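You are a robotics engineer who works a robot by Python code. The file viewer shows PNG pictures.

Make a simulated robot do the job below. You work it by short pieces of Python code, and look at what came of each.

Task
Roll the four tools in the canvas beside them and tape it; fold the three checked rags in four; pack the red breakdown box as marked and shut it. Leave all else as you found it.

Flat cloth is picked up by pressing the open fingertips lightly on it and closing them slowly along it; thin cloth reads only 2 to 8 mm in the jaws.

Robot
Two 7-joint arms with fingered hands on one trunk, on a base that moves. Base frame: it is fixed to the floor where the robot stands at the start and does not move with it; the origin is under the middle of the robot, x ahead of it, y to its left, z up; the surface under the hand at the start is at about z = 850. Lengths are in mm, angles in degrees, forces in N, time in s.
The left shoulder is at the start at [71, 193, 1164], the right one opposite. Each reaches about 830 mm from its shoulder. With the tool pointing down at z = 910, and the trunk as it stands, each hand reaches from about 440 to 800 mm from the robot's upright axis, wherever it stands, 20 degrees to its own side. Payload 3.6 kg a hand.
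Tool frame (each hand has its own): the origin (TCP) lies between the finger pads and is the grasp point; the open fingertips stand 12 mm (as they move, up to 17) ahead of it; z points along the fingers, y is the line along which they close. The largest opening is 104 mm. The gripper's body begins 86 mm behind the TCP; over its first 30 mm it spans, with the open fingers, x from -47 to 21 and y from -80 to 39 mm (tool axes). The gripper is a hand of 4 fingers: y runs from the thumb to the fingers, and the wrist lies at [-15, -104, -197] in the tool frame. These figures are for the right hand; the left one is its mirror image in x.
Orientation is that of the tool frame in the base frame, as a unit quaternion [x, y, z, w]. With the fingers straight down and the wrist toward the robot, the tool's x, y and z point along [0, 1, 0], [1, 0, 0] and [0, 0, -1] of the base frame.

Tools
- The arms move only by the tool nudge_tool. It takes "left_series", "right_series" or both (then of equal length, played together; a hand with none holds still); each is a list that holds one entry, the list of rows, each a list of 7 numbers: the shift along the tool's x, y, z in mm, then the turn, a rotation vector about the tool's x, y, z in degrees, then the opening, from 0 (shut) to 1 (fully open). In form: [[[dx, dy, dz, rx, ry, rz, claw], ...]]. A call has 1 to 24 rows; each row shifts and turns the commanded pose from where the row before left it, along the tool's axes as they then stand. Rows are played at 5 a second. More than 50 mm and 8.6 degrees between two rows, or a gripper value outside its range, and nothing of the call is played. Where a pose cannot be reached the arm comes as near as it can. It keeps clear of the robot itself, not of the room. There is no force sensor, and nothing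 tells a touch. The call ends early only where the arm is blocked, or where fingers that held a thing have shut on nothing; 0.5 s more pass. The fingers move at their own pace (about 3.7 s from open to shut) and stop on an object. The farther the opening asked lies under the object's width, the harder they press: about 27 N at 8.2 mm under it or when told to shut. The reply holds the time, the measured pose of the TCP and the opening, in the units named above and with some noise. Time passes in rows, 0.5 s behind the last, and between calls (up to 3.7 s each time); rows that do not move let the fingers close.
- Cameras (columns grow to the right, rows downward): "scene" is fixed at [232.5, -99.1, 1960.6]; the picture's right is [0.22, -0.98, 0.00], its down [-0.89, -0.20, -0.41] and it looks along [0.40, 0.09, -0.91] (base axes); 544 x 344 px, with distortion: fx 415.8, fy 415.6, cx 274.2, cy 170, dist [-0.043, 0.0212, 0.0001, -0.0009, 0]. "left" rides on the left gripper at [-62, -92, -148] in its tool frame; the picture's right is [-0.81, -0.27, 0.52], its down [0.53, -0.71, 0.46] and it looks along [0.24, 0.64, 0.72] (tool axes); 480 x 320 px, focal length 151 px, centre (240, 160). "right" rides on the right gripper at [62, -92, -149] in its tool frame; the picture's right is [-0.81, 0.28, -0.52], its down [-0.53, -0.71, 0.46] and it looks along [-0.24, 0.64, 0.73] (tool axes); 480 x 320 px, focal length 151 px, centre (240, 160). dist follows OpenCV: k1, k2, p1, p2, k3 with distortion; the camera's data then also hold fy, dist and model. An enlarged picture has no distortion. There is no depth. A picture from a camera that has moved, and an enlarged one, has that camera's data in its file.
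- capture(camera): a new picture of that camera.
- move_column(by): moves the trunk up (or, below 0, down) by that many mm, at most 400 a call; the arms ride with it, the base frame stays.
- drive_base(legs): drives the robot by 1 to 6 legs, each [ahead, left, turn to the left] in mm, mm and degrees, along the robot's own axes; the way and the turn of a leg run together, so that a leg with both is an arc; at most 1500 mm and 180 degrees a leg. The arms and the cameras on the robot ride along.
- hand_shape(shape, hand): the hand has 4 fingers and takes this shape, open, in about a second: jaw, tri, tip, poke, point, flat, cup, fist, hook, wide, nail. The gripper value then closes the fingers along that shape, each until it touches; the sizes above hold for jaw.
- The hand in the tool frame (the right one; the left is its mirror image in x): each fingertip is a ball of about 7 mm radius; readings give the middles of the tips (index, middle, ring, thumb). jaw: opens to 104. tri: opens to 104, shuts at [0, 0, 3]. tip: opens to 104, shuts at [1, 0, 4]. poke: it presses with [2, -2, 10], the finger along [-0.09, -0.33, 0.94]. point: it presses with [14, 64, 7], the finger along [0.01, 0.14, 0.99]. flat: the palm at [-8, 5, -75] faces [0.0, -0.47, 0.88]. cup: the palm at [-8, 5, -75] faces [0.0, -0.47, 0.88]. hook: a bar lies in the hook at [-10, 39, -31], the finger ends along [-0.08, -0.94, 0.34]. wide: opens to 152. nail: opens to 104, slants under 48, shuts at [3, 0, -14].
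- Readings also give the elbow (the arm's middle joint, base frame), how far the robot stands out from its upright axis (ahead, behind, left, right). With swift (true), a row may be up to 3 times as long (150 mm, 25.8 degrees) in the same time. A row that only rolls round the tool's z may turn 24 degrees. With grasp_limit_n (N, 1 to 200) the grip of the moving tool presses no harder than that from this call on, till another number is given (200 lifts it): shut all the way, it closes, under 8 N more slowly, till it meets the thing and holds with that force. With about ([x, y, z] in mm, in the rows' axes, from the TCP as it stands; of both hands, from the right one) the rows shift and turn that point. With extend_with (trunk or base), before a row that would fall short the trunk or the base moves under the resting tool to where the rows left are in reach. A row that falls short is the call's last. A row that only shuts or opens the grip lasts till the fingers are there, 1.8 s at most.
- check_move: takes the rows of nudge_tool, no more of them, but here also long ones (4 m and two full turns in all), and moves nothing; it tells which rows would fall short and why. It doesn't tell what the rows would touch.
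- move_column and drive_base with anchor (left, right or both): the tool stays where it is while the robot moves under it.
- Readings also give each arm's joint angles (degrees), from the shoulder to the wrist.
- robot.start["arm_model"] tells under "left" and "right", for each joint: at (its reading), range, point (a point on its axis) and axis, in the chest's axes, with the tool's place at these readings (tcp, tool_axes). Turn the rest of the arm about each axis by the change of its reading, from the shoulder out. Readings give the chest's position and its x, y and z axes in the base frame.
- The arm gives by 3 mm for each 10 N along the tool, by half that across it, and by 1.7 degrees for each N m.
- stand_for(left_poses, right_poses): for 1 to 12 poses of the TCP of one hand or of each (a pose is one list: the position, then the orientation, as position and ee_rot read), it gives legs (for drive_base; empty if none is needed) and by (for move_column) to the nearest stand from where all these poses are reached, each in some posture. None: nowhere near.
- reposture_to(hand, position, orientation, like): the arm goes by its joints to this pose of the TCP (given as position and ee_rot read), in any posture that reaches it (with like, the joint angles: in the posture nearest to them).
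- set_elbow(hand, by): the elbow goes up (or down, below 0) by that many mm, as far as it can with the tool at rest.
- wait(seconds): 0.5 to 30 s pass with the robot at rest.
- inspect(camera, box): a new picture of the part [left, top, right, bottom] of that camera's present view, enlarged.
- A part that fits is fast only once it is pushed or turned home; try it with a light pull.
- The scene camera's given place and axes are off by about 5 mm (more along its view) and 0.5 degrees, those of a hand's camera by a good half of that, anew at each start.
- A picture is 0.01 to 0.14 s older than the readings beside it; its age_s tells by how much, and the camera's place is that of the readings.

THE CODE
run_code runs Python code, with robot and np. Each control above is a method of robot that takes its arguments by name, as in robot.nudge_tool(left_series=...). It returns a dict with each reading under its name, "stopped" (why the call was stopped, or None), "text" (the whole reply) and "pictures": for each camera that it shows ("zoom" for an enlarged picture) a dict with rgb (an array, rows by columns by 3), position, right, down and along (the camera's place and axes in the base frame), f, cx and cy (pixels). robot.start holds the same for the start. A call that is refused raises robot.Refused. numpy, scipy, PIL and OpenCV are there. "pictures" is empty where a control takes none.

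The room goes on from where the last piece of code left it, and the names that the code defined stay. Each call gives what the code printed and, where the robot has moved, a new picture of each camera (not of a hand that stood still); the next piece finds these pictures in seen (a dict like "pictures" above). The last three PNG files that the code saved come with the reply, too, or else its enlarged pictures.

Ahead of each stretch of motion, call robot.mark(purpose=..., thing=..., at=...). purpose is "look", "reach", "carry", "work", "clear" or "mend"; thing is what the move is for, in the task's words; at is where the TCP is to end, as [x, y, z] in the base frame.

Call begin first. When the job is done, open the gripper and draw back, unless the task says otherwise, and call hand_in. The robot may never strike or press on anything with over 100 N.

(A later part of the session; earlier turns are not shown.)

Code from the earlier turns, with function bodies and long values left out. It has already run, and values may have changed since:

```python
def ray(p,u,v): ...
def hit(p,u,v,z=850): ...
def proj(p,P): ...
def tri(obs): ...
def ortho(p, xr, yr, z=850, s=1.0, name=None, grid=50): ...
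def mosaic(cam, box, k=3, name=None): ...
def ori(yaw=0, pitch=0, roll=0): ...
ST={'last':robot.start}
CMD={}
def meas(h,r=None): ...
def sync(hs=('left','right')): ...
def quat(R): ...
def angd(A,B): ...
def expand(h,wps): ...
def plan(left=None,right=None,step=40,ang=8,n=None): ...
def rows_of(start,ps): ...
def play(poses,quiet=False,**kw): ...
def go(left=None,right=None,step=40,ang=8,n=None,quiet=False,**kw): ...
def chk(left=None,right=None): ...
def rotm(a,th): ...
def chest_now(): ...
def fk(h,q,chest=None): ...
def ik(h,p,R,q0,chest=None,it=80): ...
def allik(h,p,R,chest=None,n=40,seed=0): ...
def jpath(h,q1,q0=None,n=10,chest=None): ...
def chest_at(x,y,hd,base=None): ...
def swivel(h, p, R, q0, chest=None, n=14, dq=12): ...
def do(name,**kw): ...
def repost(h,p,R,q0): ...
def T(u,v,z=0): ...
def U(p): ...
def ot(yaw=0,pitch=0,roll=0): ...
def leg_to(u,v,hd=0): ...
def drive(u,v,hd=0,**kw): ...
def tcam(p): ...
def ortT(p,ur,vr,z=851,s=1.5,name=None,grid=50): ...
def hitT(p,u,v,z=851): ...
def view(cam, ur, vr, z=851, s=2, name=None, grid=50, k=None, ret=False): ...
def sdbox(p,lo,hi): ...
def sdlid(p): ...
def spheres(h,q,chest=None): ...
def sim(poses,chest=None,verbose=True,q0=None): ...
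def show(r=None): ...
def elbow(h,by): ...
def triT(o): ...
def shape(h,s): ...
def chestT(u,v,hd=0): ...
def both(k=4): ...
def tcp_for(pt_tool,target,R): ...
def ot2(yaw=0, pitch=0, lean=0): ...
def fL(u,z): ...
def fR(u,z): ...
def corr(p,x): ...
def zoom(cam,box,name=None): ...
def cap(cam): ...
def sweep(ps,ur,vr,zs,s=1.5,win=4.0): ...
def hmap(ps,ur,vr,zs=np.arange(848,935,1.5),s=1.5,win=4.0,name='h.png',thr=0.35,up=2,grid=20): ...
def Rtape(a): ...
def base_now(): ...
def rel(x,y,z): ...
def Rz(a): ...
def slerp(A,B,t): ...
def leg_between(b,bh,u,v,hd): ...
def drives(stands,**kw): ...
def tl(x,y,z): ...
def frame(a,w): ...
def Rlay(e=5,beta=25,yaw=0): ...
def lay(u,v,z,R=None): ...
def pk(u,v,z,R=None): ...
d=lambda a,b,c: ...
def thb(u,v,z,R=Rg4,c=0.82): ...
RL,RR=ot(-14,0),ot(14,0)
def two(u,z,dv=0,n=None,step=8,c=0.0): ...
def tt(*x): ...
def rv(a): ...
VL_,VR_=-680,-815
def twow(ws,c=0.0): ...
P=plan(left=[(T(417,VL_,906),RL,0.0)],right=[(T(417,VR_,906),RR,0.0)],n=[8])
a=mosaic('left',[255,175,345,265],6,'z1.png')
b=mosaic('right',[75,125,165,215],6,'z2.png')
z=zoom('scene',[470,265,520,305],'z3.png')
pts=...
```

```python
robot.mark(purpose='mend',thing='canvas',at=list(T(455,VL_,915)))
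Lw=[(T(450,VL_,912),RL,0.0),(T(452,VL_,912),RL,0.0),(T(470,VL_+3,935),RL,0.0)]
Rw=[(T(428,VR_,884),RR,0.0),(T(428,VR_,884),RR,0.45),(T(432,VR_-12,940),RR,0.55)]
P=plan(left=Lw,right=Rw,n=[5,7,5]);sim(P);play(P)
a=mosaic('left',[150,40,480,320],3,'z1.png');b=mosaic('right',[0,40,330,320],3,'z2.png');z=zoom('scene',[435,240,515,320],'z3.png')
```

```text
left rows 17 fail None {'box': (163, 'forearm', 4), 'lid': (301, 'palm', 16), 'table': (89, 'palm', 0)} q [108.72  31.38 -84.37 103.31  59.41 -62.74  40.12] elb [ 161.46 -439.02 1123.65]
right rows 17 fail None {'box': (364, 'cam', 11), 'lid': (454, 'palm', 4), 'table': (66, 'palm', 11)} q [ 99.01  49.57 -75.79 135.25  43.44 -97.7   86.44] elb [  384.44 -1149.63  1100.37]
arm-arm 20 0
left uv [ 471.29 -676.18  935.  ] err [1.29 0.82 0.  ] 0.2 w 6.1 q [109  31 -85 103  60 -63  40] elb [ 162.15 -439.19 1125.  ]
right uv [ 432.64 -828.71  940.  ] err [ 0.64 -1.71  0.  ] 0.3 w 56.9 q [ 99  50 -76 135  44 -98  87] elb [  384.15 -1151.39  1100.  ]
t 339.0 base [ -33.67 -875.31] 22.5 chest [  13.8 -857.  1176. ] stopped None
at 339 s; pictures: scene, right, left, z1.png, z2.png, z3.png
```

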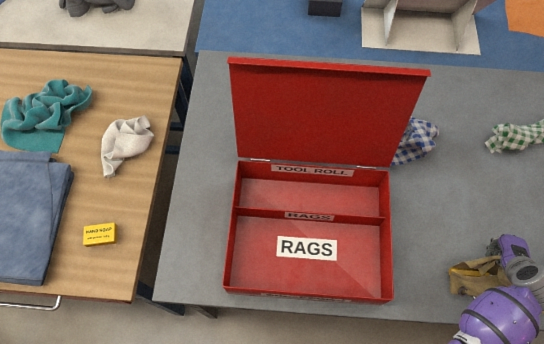

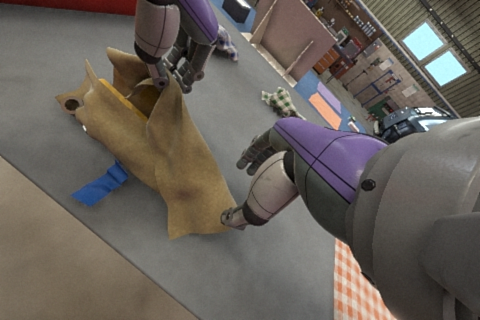

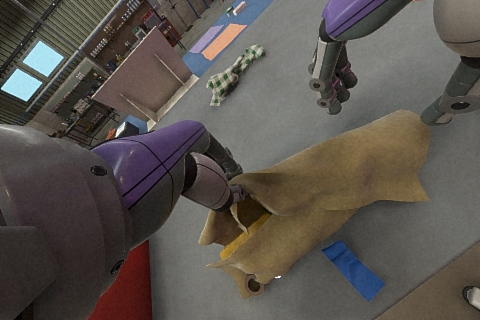

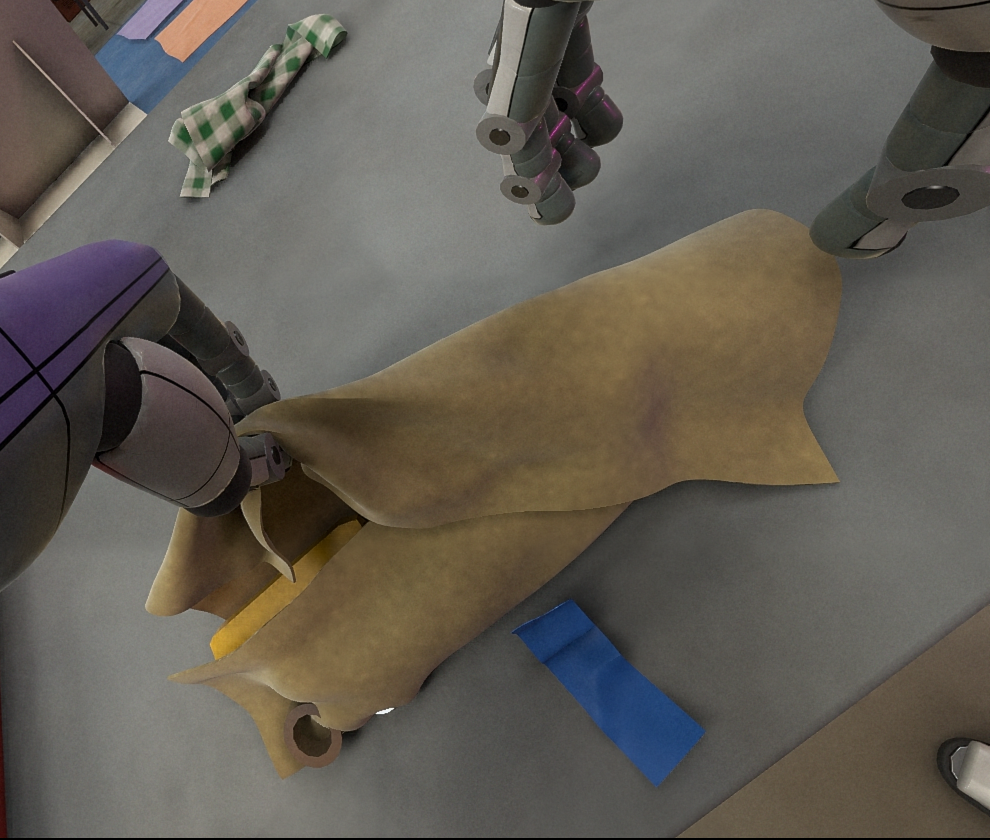

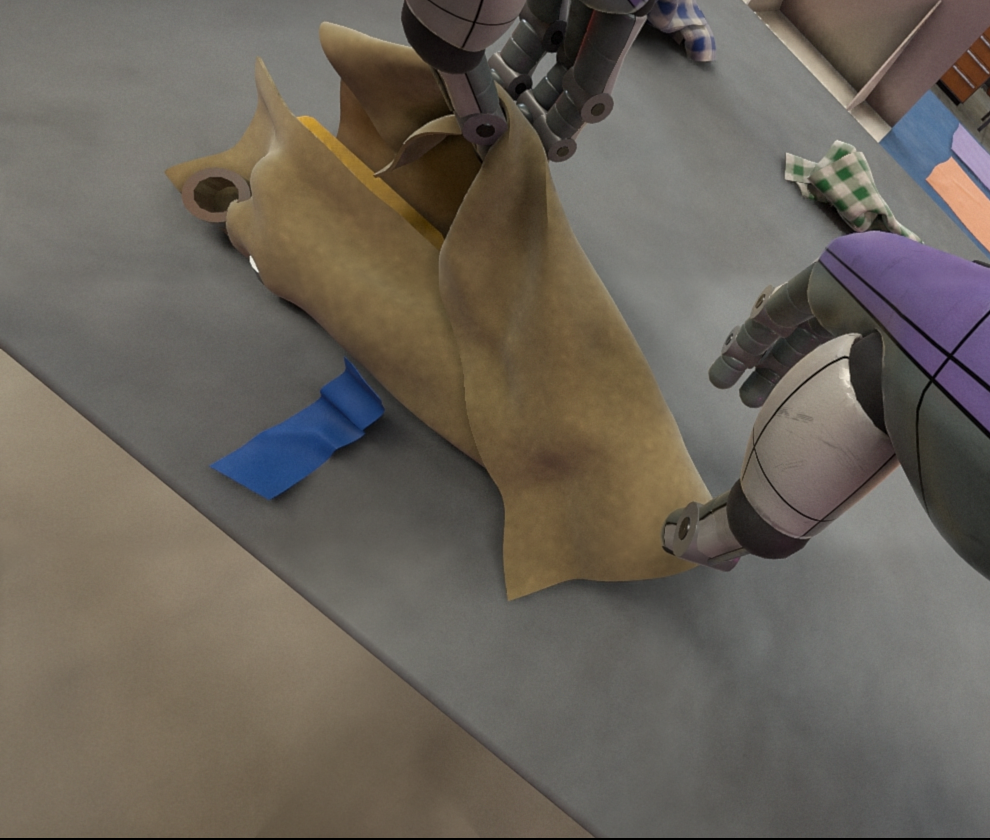

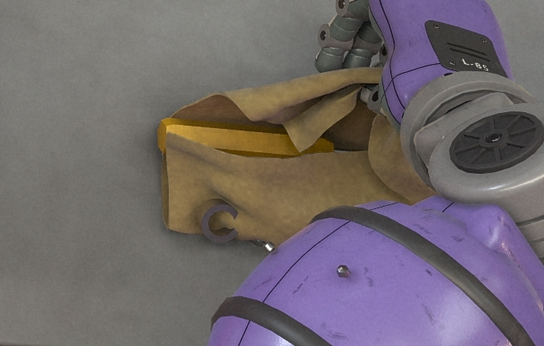

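```python
Lw=[(T(520,-675,955),RL,0.0),(T(580,-672,925),rv(10)@RL,0.0),(T(612,-670,890),rv(15)@RL,0.0)]
Rw=[(T(450,-840,965),RR,0.55),(T(465,-850,975),RR,0.55),(T(470,-850,975),RR,0.55)]
P=plan(left=Lw,right=Rw,step=15);sim(P);play(P)
a=mosaic('left',[130,60,480,320],3,'z1.png');b=mosaic('right',[0,20,330,320],3,'z2.png');z=zoom('scene',[425,200,544,320],'z3.png')
```

```text
left rows 13 fail None {'box': (134, 'forearm', 12), 'lid': (237, 'palm', 12), 'table': (74, 'palm', 12)} q [102.53  16.49 -85.09  70.77  48.81 -38.86  30.35] elb [ 207.96 -503.2  1085.57]
right rows 13 fail None {'box': (392, 'cam', 0), 'lid': (465, 'palm', 0), 'table': (128, 'palm', 0)} q [103.05  54.99 -71.41 131.04  50.6  -93.86  78.11] elb [  376.89 -1174.99  1122.54]
arm-arm 51 0
left uv [ 612.82 -668.55  890.2 ] err [0.82 1.45 0.2 ] 0.3 w 5.9 q [102  16 -84  70  49 -39  30] elb [ 208.01 -503.77 1084.  ]
right uv [ 470.33 -851.    974.9 ] err [ 0.33 -1.   -0.1 ] 0.3 w 57.1 q [102  55 -71 131  50 -94  78] elb [  375.31 -1176.35  1121.  ]
t 342.4 base [ -33.67 -875.31] 22.5 chest [  13.49 -857.05 1176.5 ] stopped None
at 343 s; pictures: scene, right, left, z1.png, z2.png, z3.png
```

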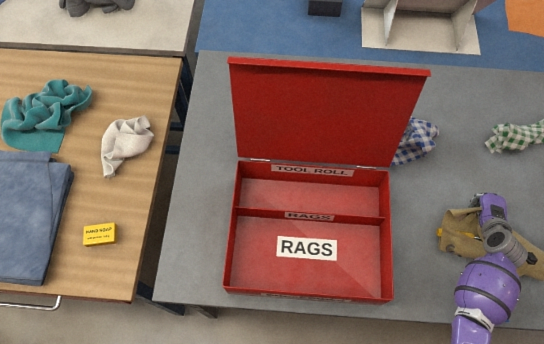

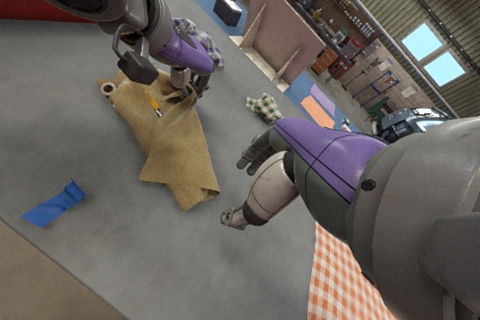

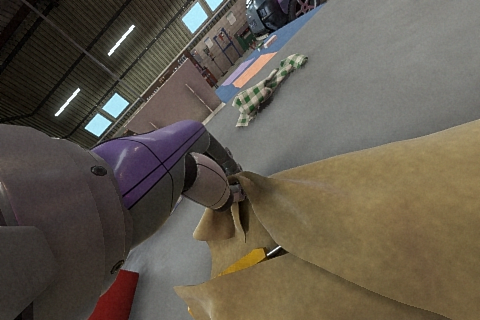

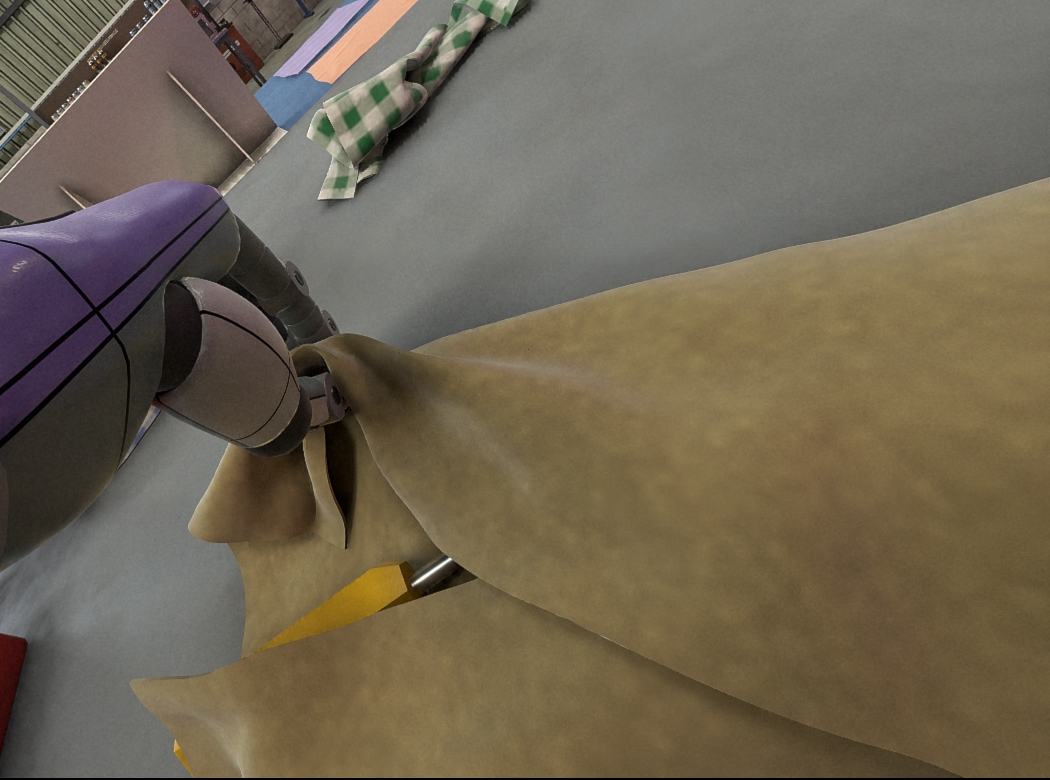

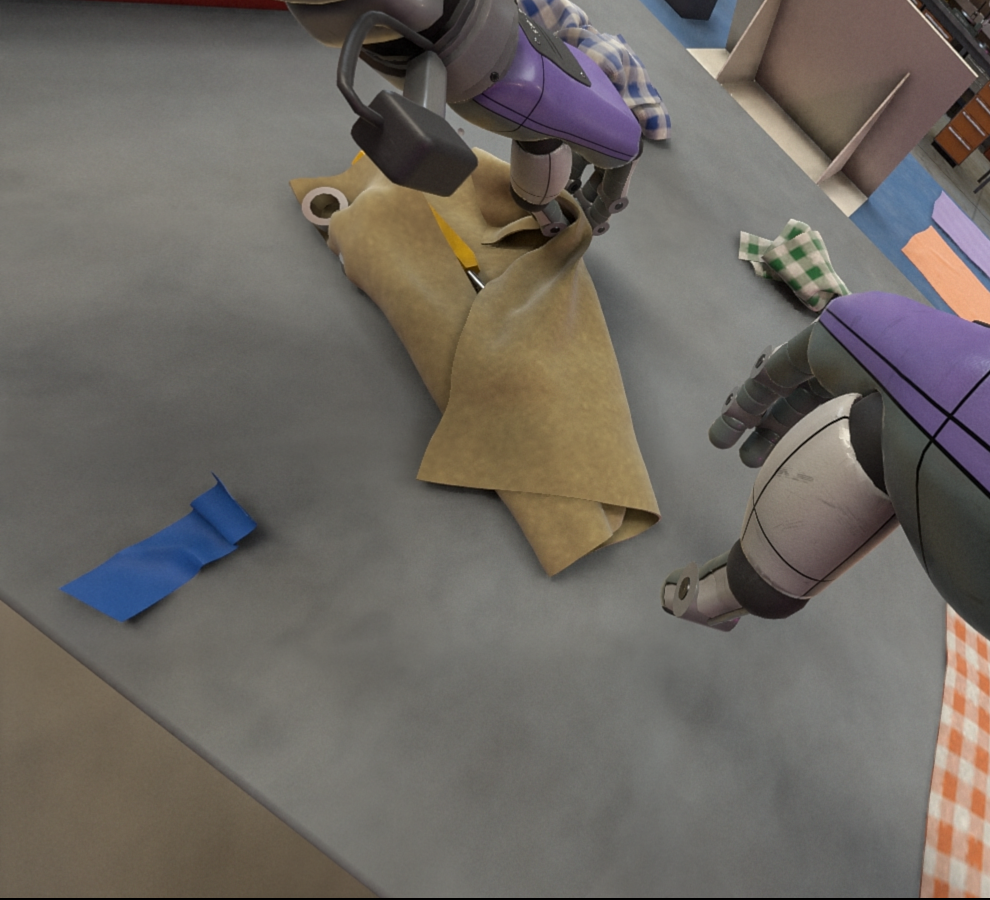

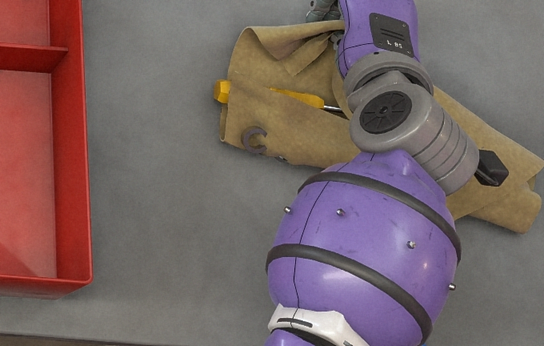

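```python
m2=view('right',(380,680),(-900,-520),853,3,'s2.png',grid=20)
m=view('scene',(380,680),(-810,-520),853,3,'s.png',grid=20)
zr=zoom('right',[120,150,240,230],'z1.png')
```

```text
at 343 s; pictures: s2.png, s.png, z1.png
```

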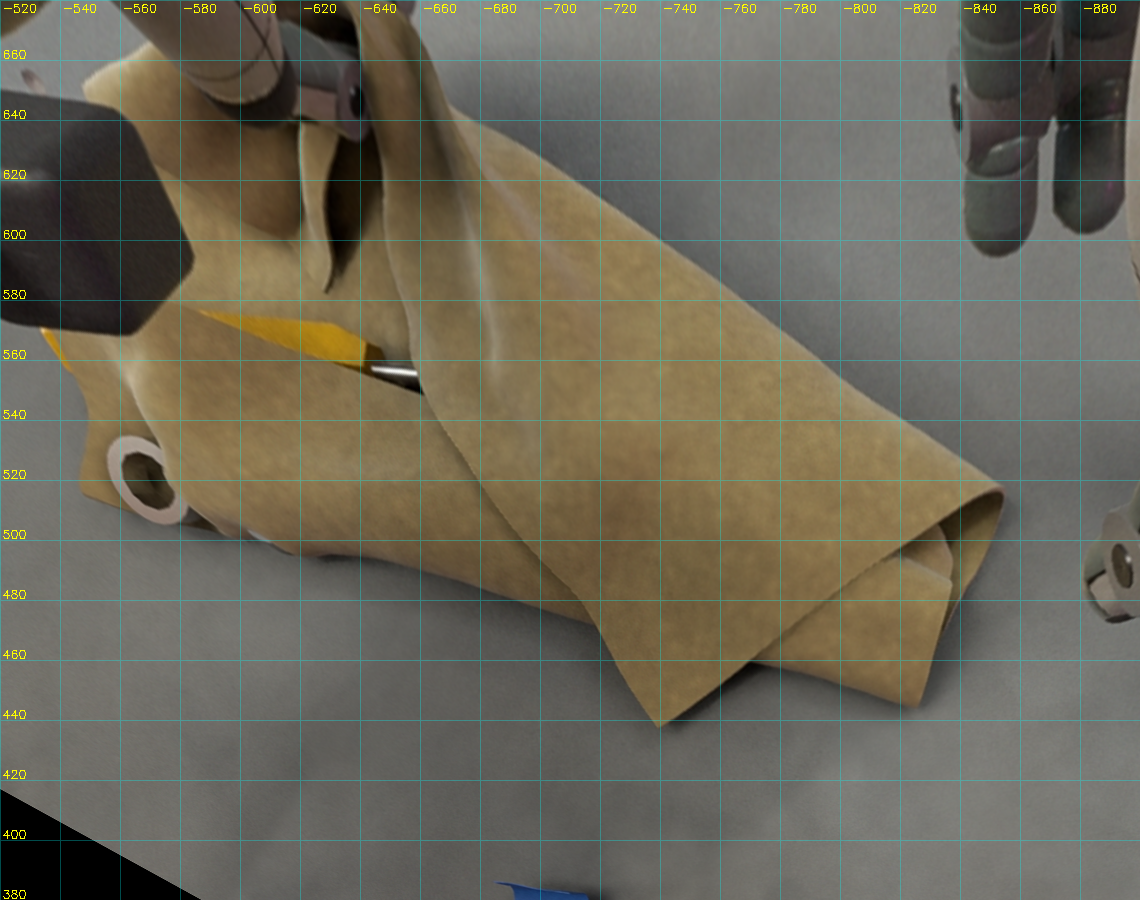

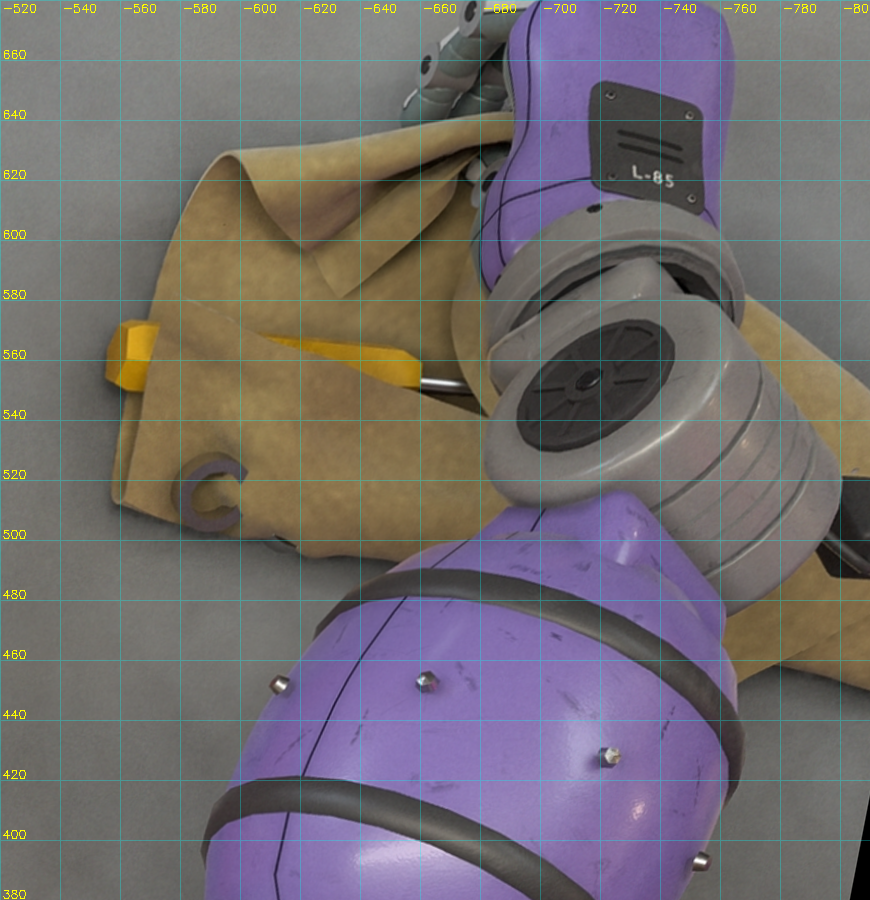

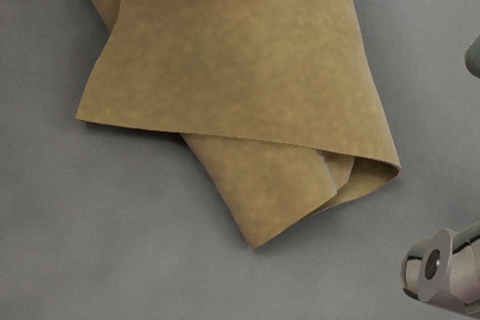

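```python
R15=rv(15)@RL
Lw=[(T(620,-671,874),R15,0.0),(T(640,-676,876),R15,0.42),(T(700,-686,872),R15,0.45),(T(700,-670,915),R15,0.45)]
P=plan(left=Lw,step=15,n=[2,6,5,2]);sim(P);chk(left=Lw)
play(P)
m2=view('right',(380,760),(-900,-520),853,2.5,'s2.png',grid=20)
m=view('scene',(380,760),(-810,-520),853,2.5,'s.png',grid=20)
```

```text
left rows 17 fail 12 {'box': (133, 'forearm', 1), 'lid': (215, 'flange', 16), 'table': (54, 'palm', 12)} q [108.52 -12.91 -80.17  11.15  89.57 -32.17 -21.36] elb [ 265.79 -650.62 1121.81]
arm-arm 88 13
left hand would fall short: row 3, 4 (row 3: the arm is stretched; short by 11.0 mm and 0.0 degrees; the last pose is in reach with the trunk moved by -50.0 mm; with extend_with the robot looks for a place from which the rows are in reach)
left fingertips at the last pose, as now bent (base frame): [[804.0, -562.0, 914.0], [803.0, -545.0, 915.0], [801.0, -528.0, 919.0], [791.0, -555.0, 915.0]]
left uv [ 689.73 -682.31  872.9 ] err [-10.27 -12.31 -42.1 ] 0.2 w 46.2 q [103 -12 -76  15  79 -29 -16] elb [ 260.3  -646.19 1097.  ]
right uv [ 470.26 -850.79  974.9 ] err [ 0.26 -0.79 -0.1 ] 0.3 w 57.1 q [102  55 -71 131  50 -94  78] elb [  375.31 -1176.35  1121.  ]
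t 345.5 base [ -33.67 -875.31] 22.5 chest [  13.42 -856.84 1176.9 ] stopped None
at 346 s; pictures: scene, left, s2.png, s.png
```

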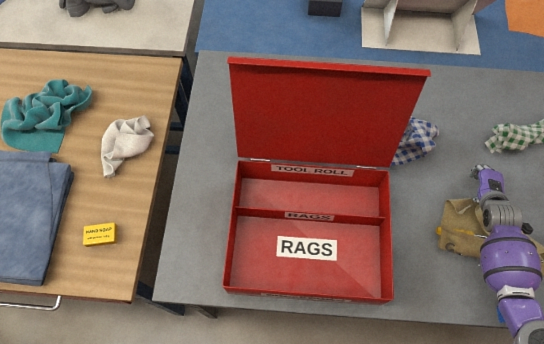

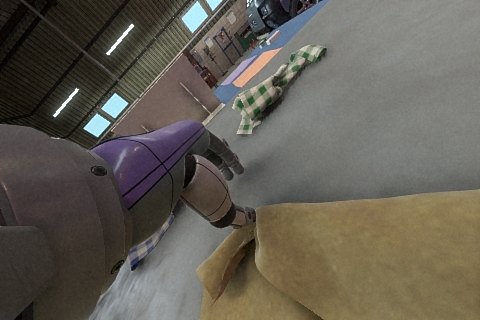

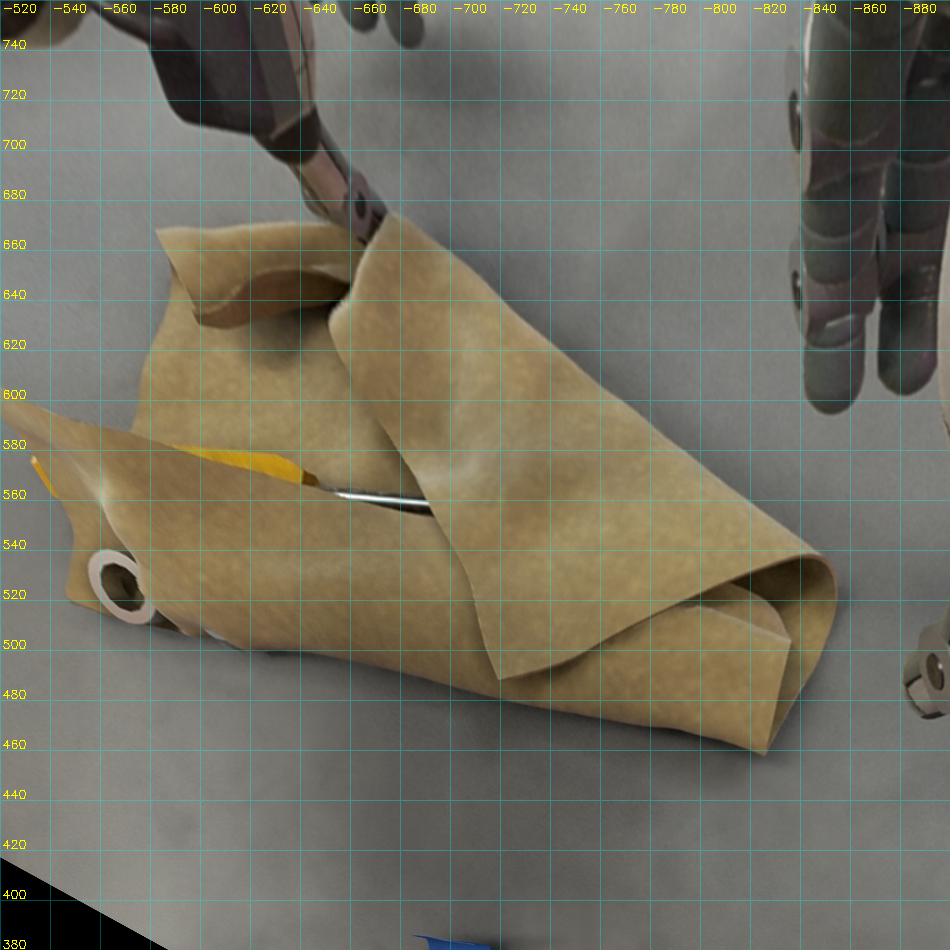

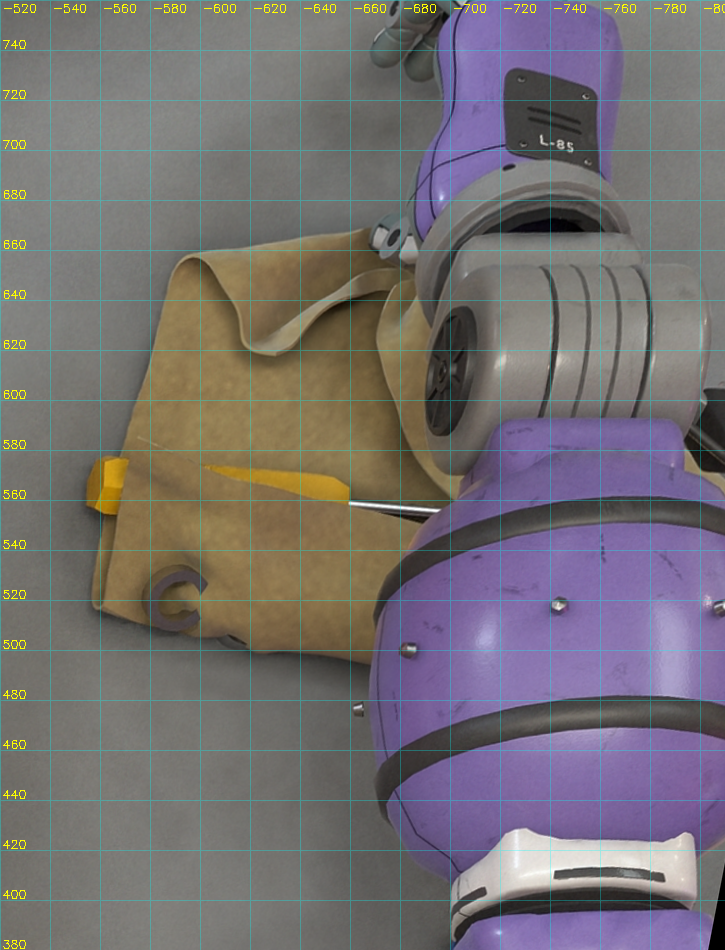

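```python
sync(['left']);CMD['left'][2]=0.45
print(U(CMD['left'][0]))
p0,R,_=CMD['left']
Lw=[(p0+d(-8,0,45),R,0.45),(rel(560,150,965),ori(base_now()[1]-5,0,0),0.45)]
Rw=[(CMD['right'][0],CMD['right'][1],0.45),(rel(520,-150,965),ori(base_now()[1]+5,0,0),0.45)]
P=plan(left=Lw,right=Rw);sim(P)
print([U(w[0]) for w in Lw+Rw])
```

```text
[ 689.73 -682.31  872.9 ]
left rows 10 fail None {'box': (87, 'palm', 9), 'lid': (198, 'palm', 5), 'table': (80, 'palm', 0)} q [114.75  50.   -86.63 110.86  56.48 -71.53  60.77] elb [  78.37 -383.63 1155.73]
right rows 10 fail None {'box': (391, 'palm', 9), 'lid': (419, 'palm', 9), 'table': (147, 'palm', 9)} q [102.09  51.92 -71.7  120.29  51.9  -81.25  60.92] elb [  382.8  -1160.18  1116.85]
arm-arm 95 2
[array([ 681.73, -682.31,  917.9 ]), array([ 426.3 , -522.42,  965.  ]), array([ 470., -850.,  975.]), array([ 504.15, -814.89,  965.  ])]
at 346 s; pictures: none, as the robot has not moved
```

```python
Lw=[(p0+d(-8,0,45),R,0.45),(rel(610,110,965),ori(base_now()[1],0,0),0.45)]
Rw=[(CMD['right'][0],CMD['right'][1],0.45),(rel(490,-130,970),ori(base_now()[1],0,0),0.45)]
P=plan(left=Lw,right=Rw);sim(P)
robot.mark(purpose='mend',thing='canvas',at=list(T(490,-740,900)))
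play(P)
drive(-10,-640,-8)
show()
a=mosaic('left',[130,40,480,320],3,'z1.png');b=mosaic('right',[0,20,330,320],3,'z2.png')
```

```text
left rows 9 fail None {'box': (103, 'palm', 8), 'lid': (186, 'palm', 6), 'table': (80, 'palm', 0)} q [115.3   37.53 -86.96  96.91  55.14 -73.46  63.85] elb [ 137.81 -416.81 1155.54]
right rows 9 fail None {'box': (386, 'palm', 8), 'lid': (430, 'palm', 8), 'table': (152, 'palm', 8)} q [102.65  49.2  -72.16 126.84  49.74 -90.07  72.02] elb [  388.7  -1146.43  1115.81]
arm-arm 93 2
left uv [ 488.37 -540.51  965.2 ] err [ 0.56 -0.26  0.2 ] 0.1 w 46.2 q [117  38 -89  97  56 -73  64] elb [ 138.29 -416.36 1160.  ]
right uv [ 470.26 -808.71  970.2 ] err [ 1.47 -0.82  0.2 ] 0.1 w 45.6 q [104  49 -73 127  50 -90  72] elb [  389.84 -1147.19  1119.  ]
t 348.5 base [ -33.58 -875.42] 22.5 chest [  14.   -857.03 1175.6 ] stopped None
leg [ 53.74 233.31 -30.5 ]
left uv [ 609.8  -610.25  965.2 ] err [0. 0. 0.] 0.0 w 46.2 q [117  37 -89  97  56 -73  64] elb [ 368.97 -328.87 1160.  ]
right uv [ 459.2  -833.03  969.6 ] err [0. 0. 0.] 0.0 w 45.6 q [104  50 -73 127  50 -90  72] elb [  218.92 -1086.96  1119.  ]
t 351.0 base [ -12.35 -638.73] -7.4 chest [  40.82 -645.56 1175.6 ] stopped None
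base uv [ -12.35 -638.73    0.  ] -7.3999999999999995
left uv [ 609.8  -610.25  965.2 ] err [0. 0. 0.] 0.0 w 46.2 q [117  37 -89  97  56 -73  64] elb [ 368.97 -328.87 1160.  ]
right uv [ 459.2  -833.03  969.6 ] err [0. 0. 0.] 0.0 w 45.6 q [104  50 -73 127  50 -90  72] elb [  218.92 -1086.96  1119.  ]
t 351.0 base [ -12.35 -638.73] -7.4 chest [  40.82 -645.56 1175.6 ] stopped None
at 351 s; pictures: scene, right, left, z1.png, z2.png
```

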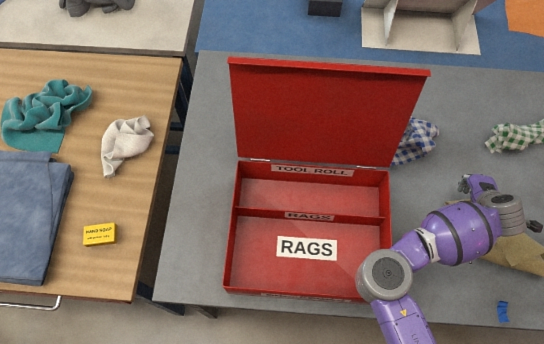

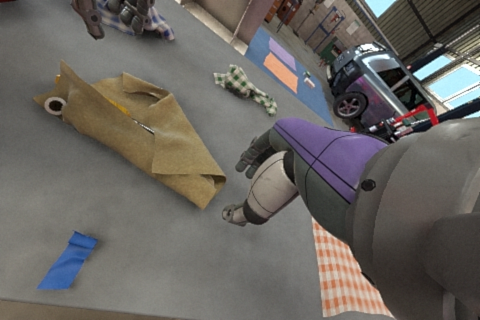

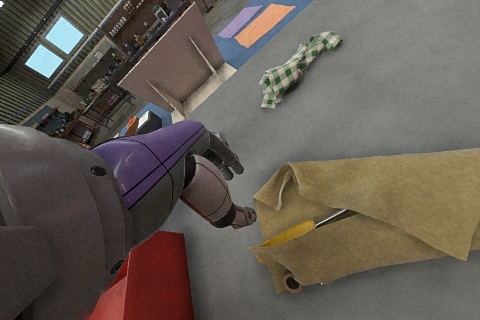

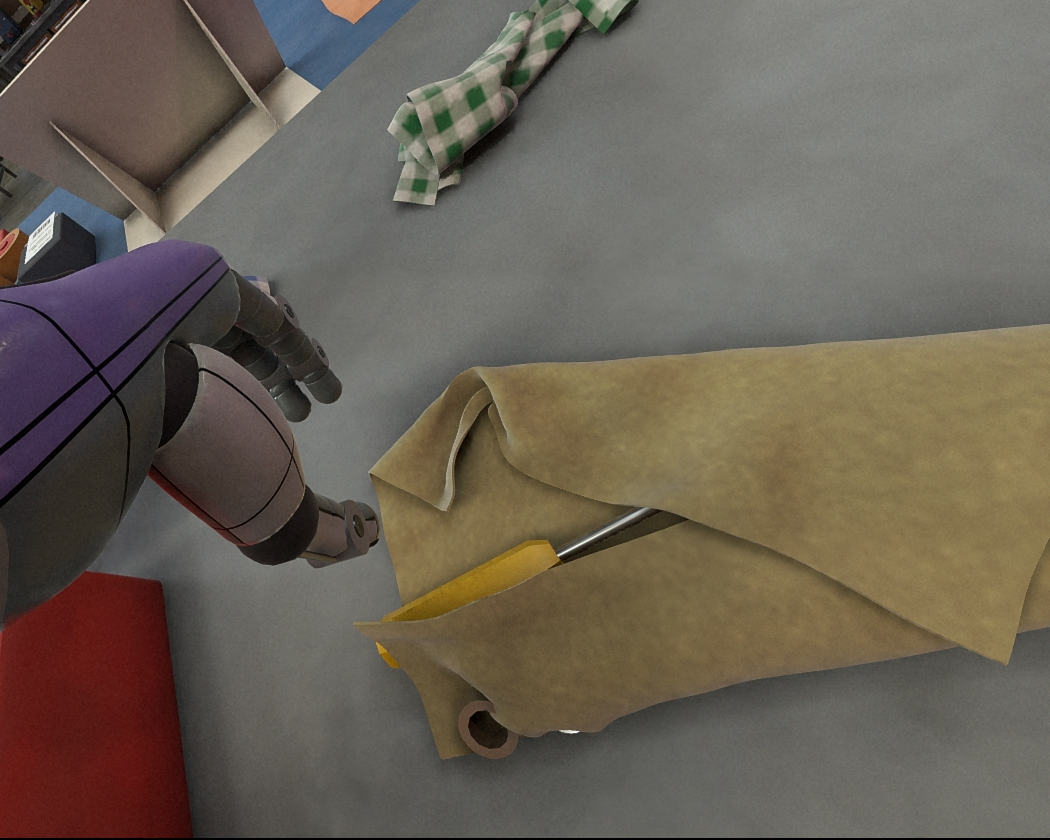

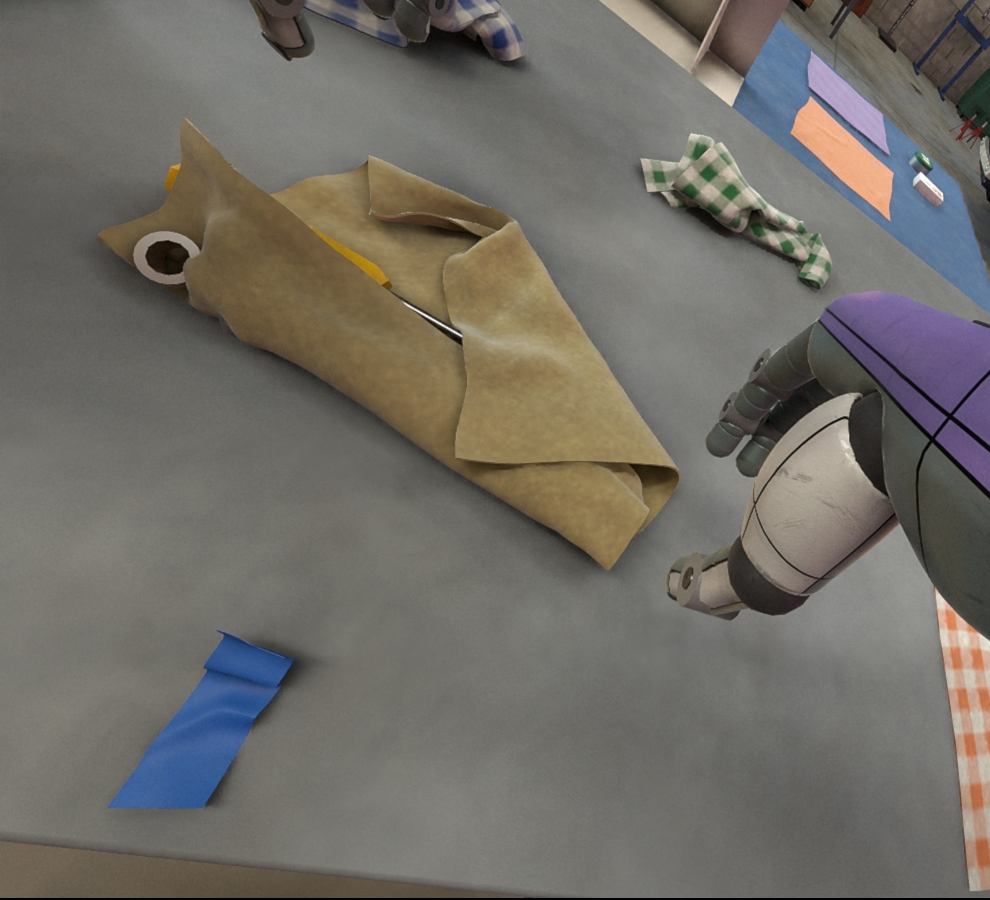

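```python
pts={'farR_corner':((a,1007,665),(b,456,458)),'nearL_corner':((a,353,623),(b,185,119)),'nearL_fold':((a,443,758),(b,98,235)),
'ring':((a,487,729),(b,166,257)),'handle_front':((a,558,556),(b,389,285)),'farL_tip':((a,446,510),(b,371,213)),'farL_fold':((a,370,474),(b,369,156)),'pinch':((a,482,368),(b,513,221))}
for k,v in pts.items(): print(k,triT(list(v)))
Z,S,X,Y=hmap([a,b],(440,700),(-860,-540),np.arange(848,915,1.0),s=1.5,win=5,grid=20,up=2)
m2=view('right',(400,720),(-900,-520),872,3,'s2.png',grid=20)
m3=view('left',(400,720),(-900,-520),872,3,'s3.png',grid=20)
```

```text
farR_corner (array([ 470.13, -732.98,  887.93]), array([0.2, 0.2]))
nearL_corner (array([ 569.98, -559.08,  897.36]), array([0.5, 0.5]))
nearL_fold (array([ 513.17, -560.61,  866.85]), array([0.3, 0.3]))
ring (array([ 513.87, -585.95,  872.41]), array([0.2, 0.2]))
handle_front (array([ 553.1 , -654.41,  873.14]), array([2.1, 2.1]))
farL_tip (array([ 598.45, -620.63,  869.17]), array([0.5, 0.5]))
farL_fold (array([ 644.81, -591.91,  864.57]), array([0.9, 0.9]))
pinch (array([ 649.4 , -683.08,  876.2 ]), array([0.9, 0.9]))
at 351 s; pictures: h.png, s2.png, s3.png
```

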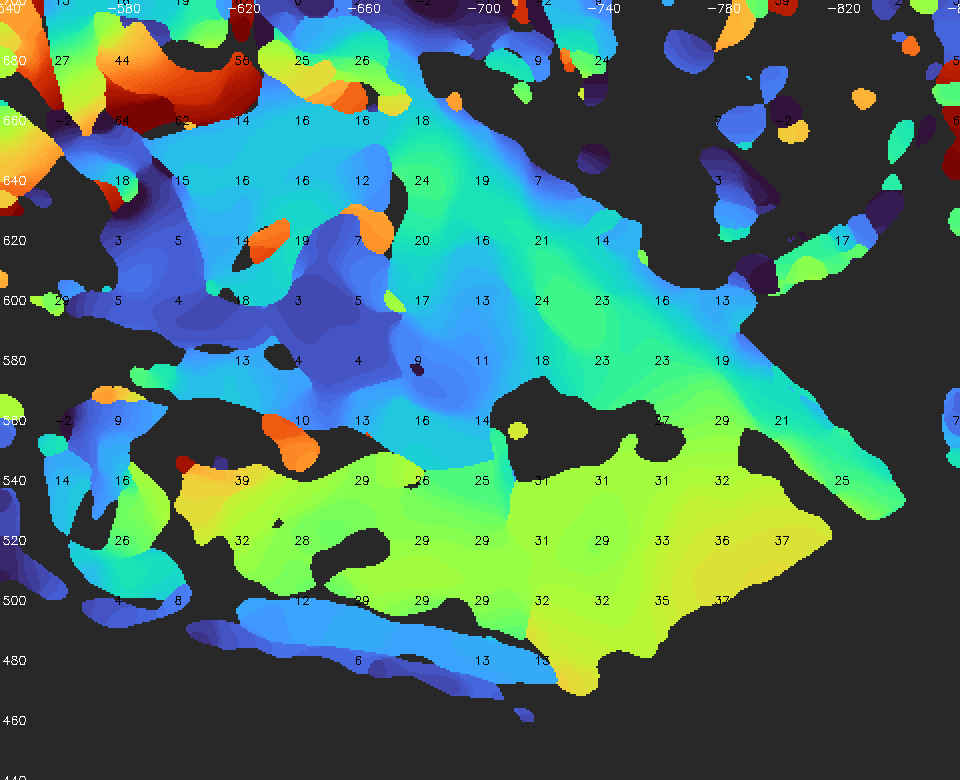

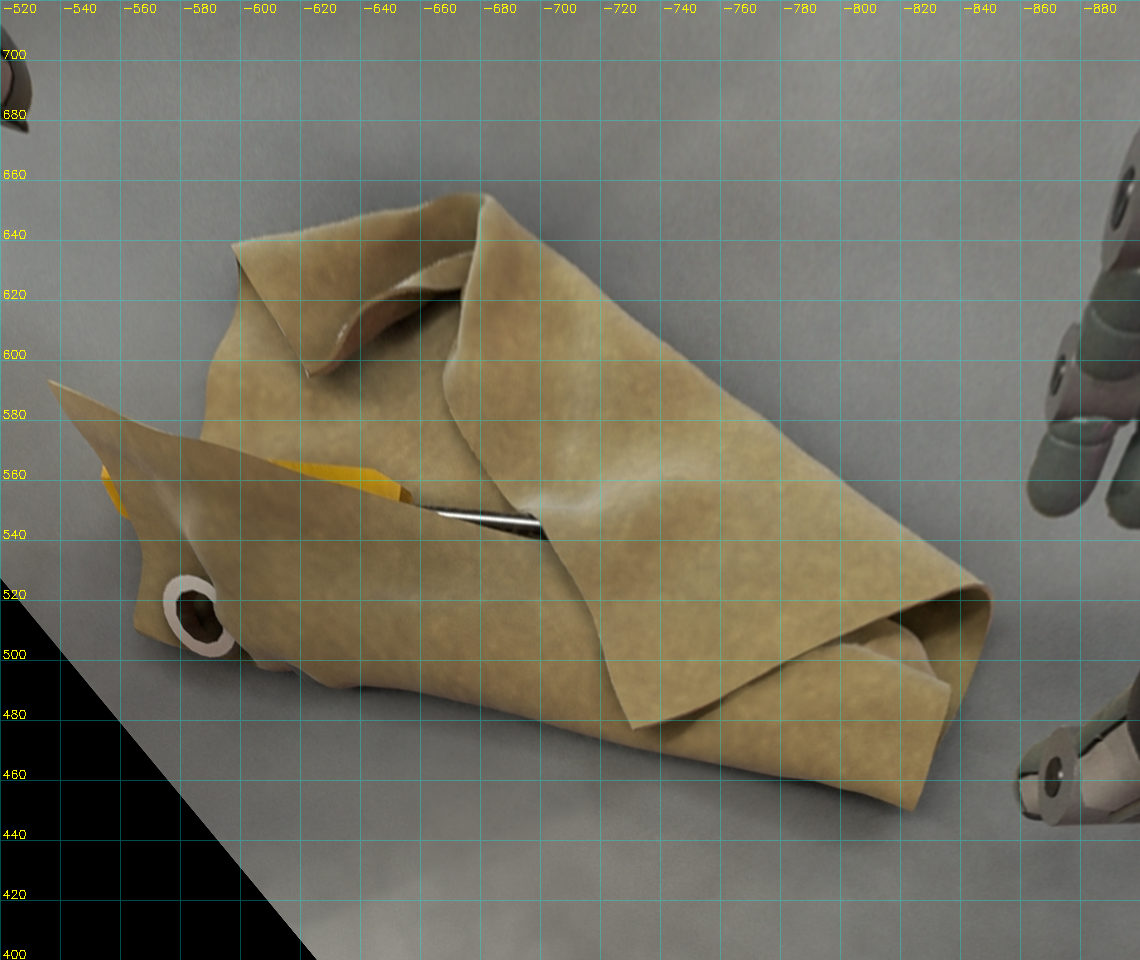

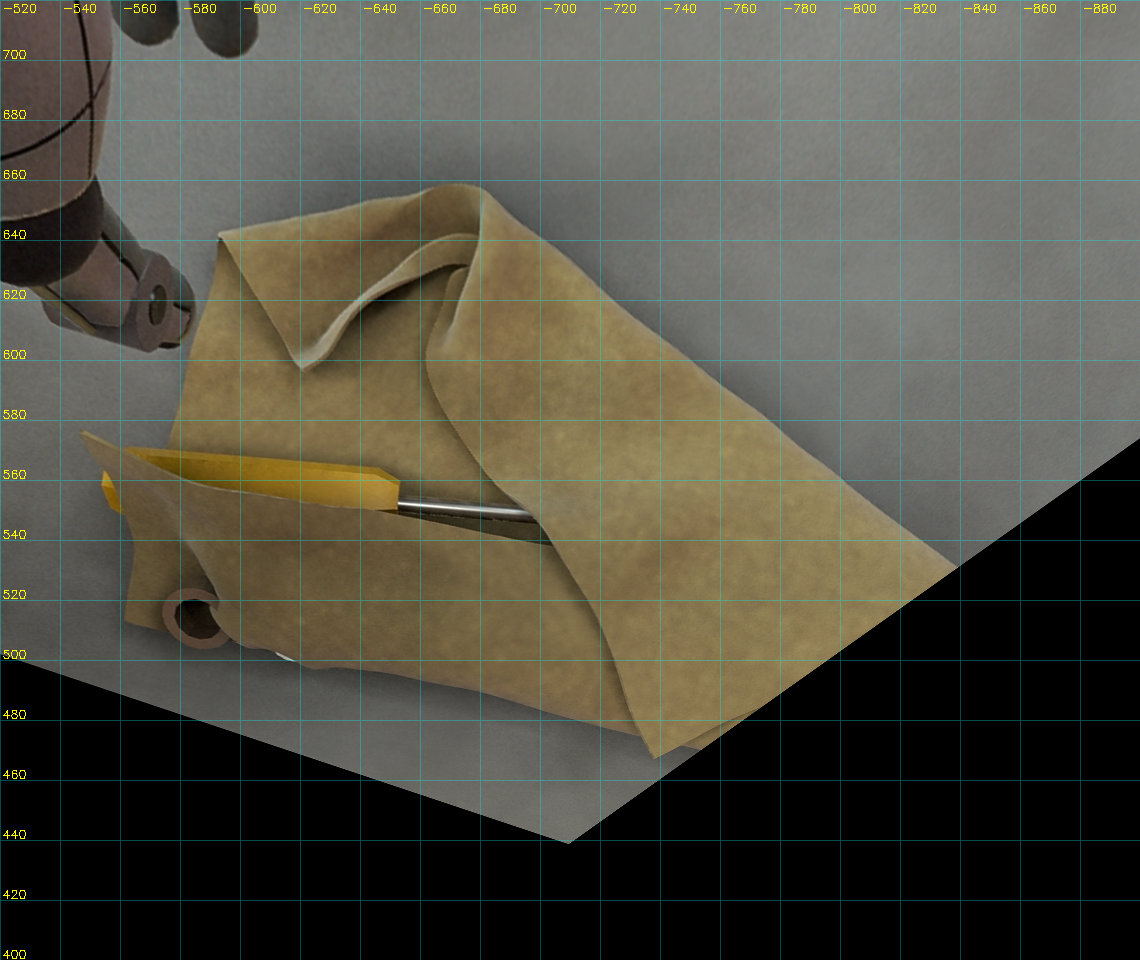

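```python
Rc=ot(-15,28)
pc=T(488,-739,887)
Rw=[(pc+d(-28,4,35),Rc,0.4),(pc+d(-14,4,2),Rc,0.4),(pc+d(-4,1,0),Rc,0.36)]
Lw=[(T(600,-560,975),ot(-8,0),0.45)]
P=plan(right=Rw,left=Lw,n=[1,3,2]);sim(P);chk(right=Rw)
```

```text
left rows 9 fail None {'box': (131, 'palm', 3), 'lid': (137, 'palm', 3), 'table': (150, 'palm', 0)} q [117.58  46.39 -87.88 102.67  58.11 -71.79  60.72] elb [ 345.95 -284.9  1163.68]
right rows 9 fail None {'box': (217, 'cam', 6), 'lid': (378, 'palm', 8), 'table': (68, 'palm', 8)} q [  92.91   27.6   -96.48  123.07   -2.59 -102.17   98.68] elb [ 274.57 -991.69 1039.1 ]
arm-arm 129 0
every row is in reach
right fingertips at the last pose, as now bent (base frame): [[617.0, -656.0, 898.0], [615.0, -672.0, 898.0], [613.0, -689.0, 902.0], [562.0, -655.0, 869.0]]
at 351 s; pictures: scene
```

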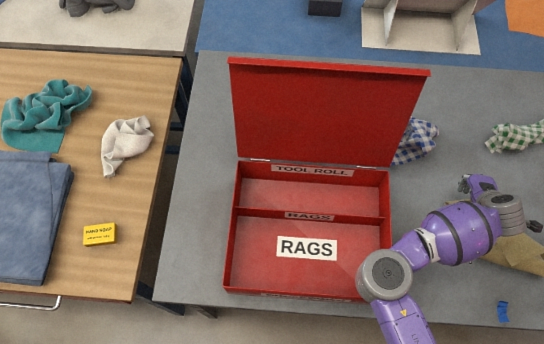

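```python
robot.mark(purpose='mend',thing='canvas',at=list(pc))
play(P,quiet=True)
P=plan(right=[(pc+d(2,0,0),Rc,0.0),(pc+d(2,0,0),Rc,0.0)],n=[7,1]);play(P,grasp_limit_n=12)
print(ST['last']['right_fingertips'])
a=mosaic('left',[230,100,480,320],4,'z1.png');b=mosaic('right',[120,100,330,320],4,'z2.png')
```

```text
left uv [ 598.98 -560.77  975.3 ] err [-1.02 -0.77  0.3 ] 0.1 w 46.2 q [117  46 -87 103  58 -72  60] elb [ 344.15 -285.67 1163.  ]
right uv [ 488.93 -739.43  887.5 ] err [-1.07 -0.43  0.5 ] 0.2 w 4.2 q [  93   28  -96  122   -3 -101   98] elb [ 273.58 -993.08 1039.  ]
t 357.3 base [ -12.62 -639.2 ] -7.4 chest [  39.86 -647.24 1176.  ] stopped None
[[6.8, 7.8, 4.2], [-11.7, 8.0, 2.6], [-27.9, 5.3, 1.0], [0.0, -3.9, 1.5]]
at 357 s; pictures: scene, right, left, z1.png, z2.png
```

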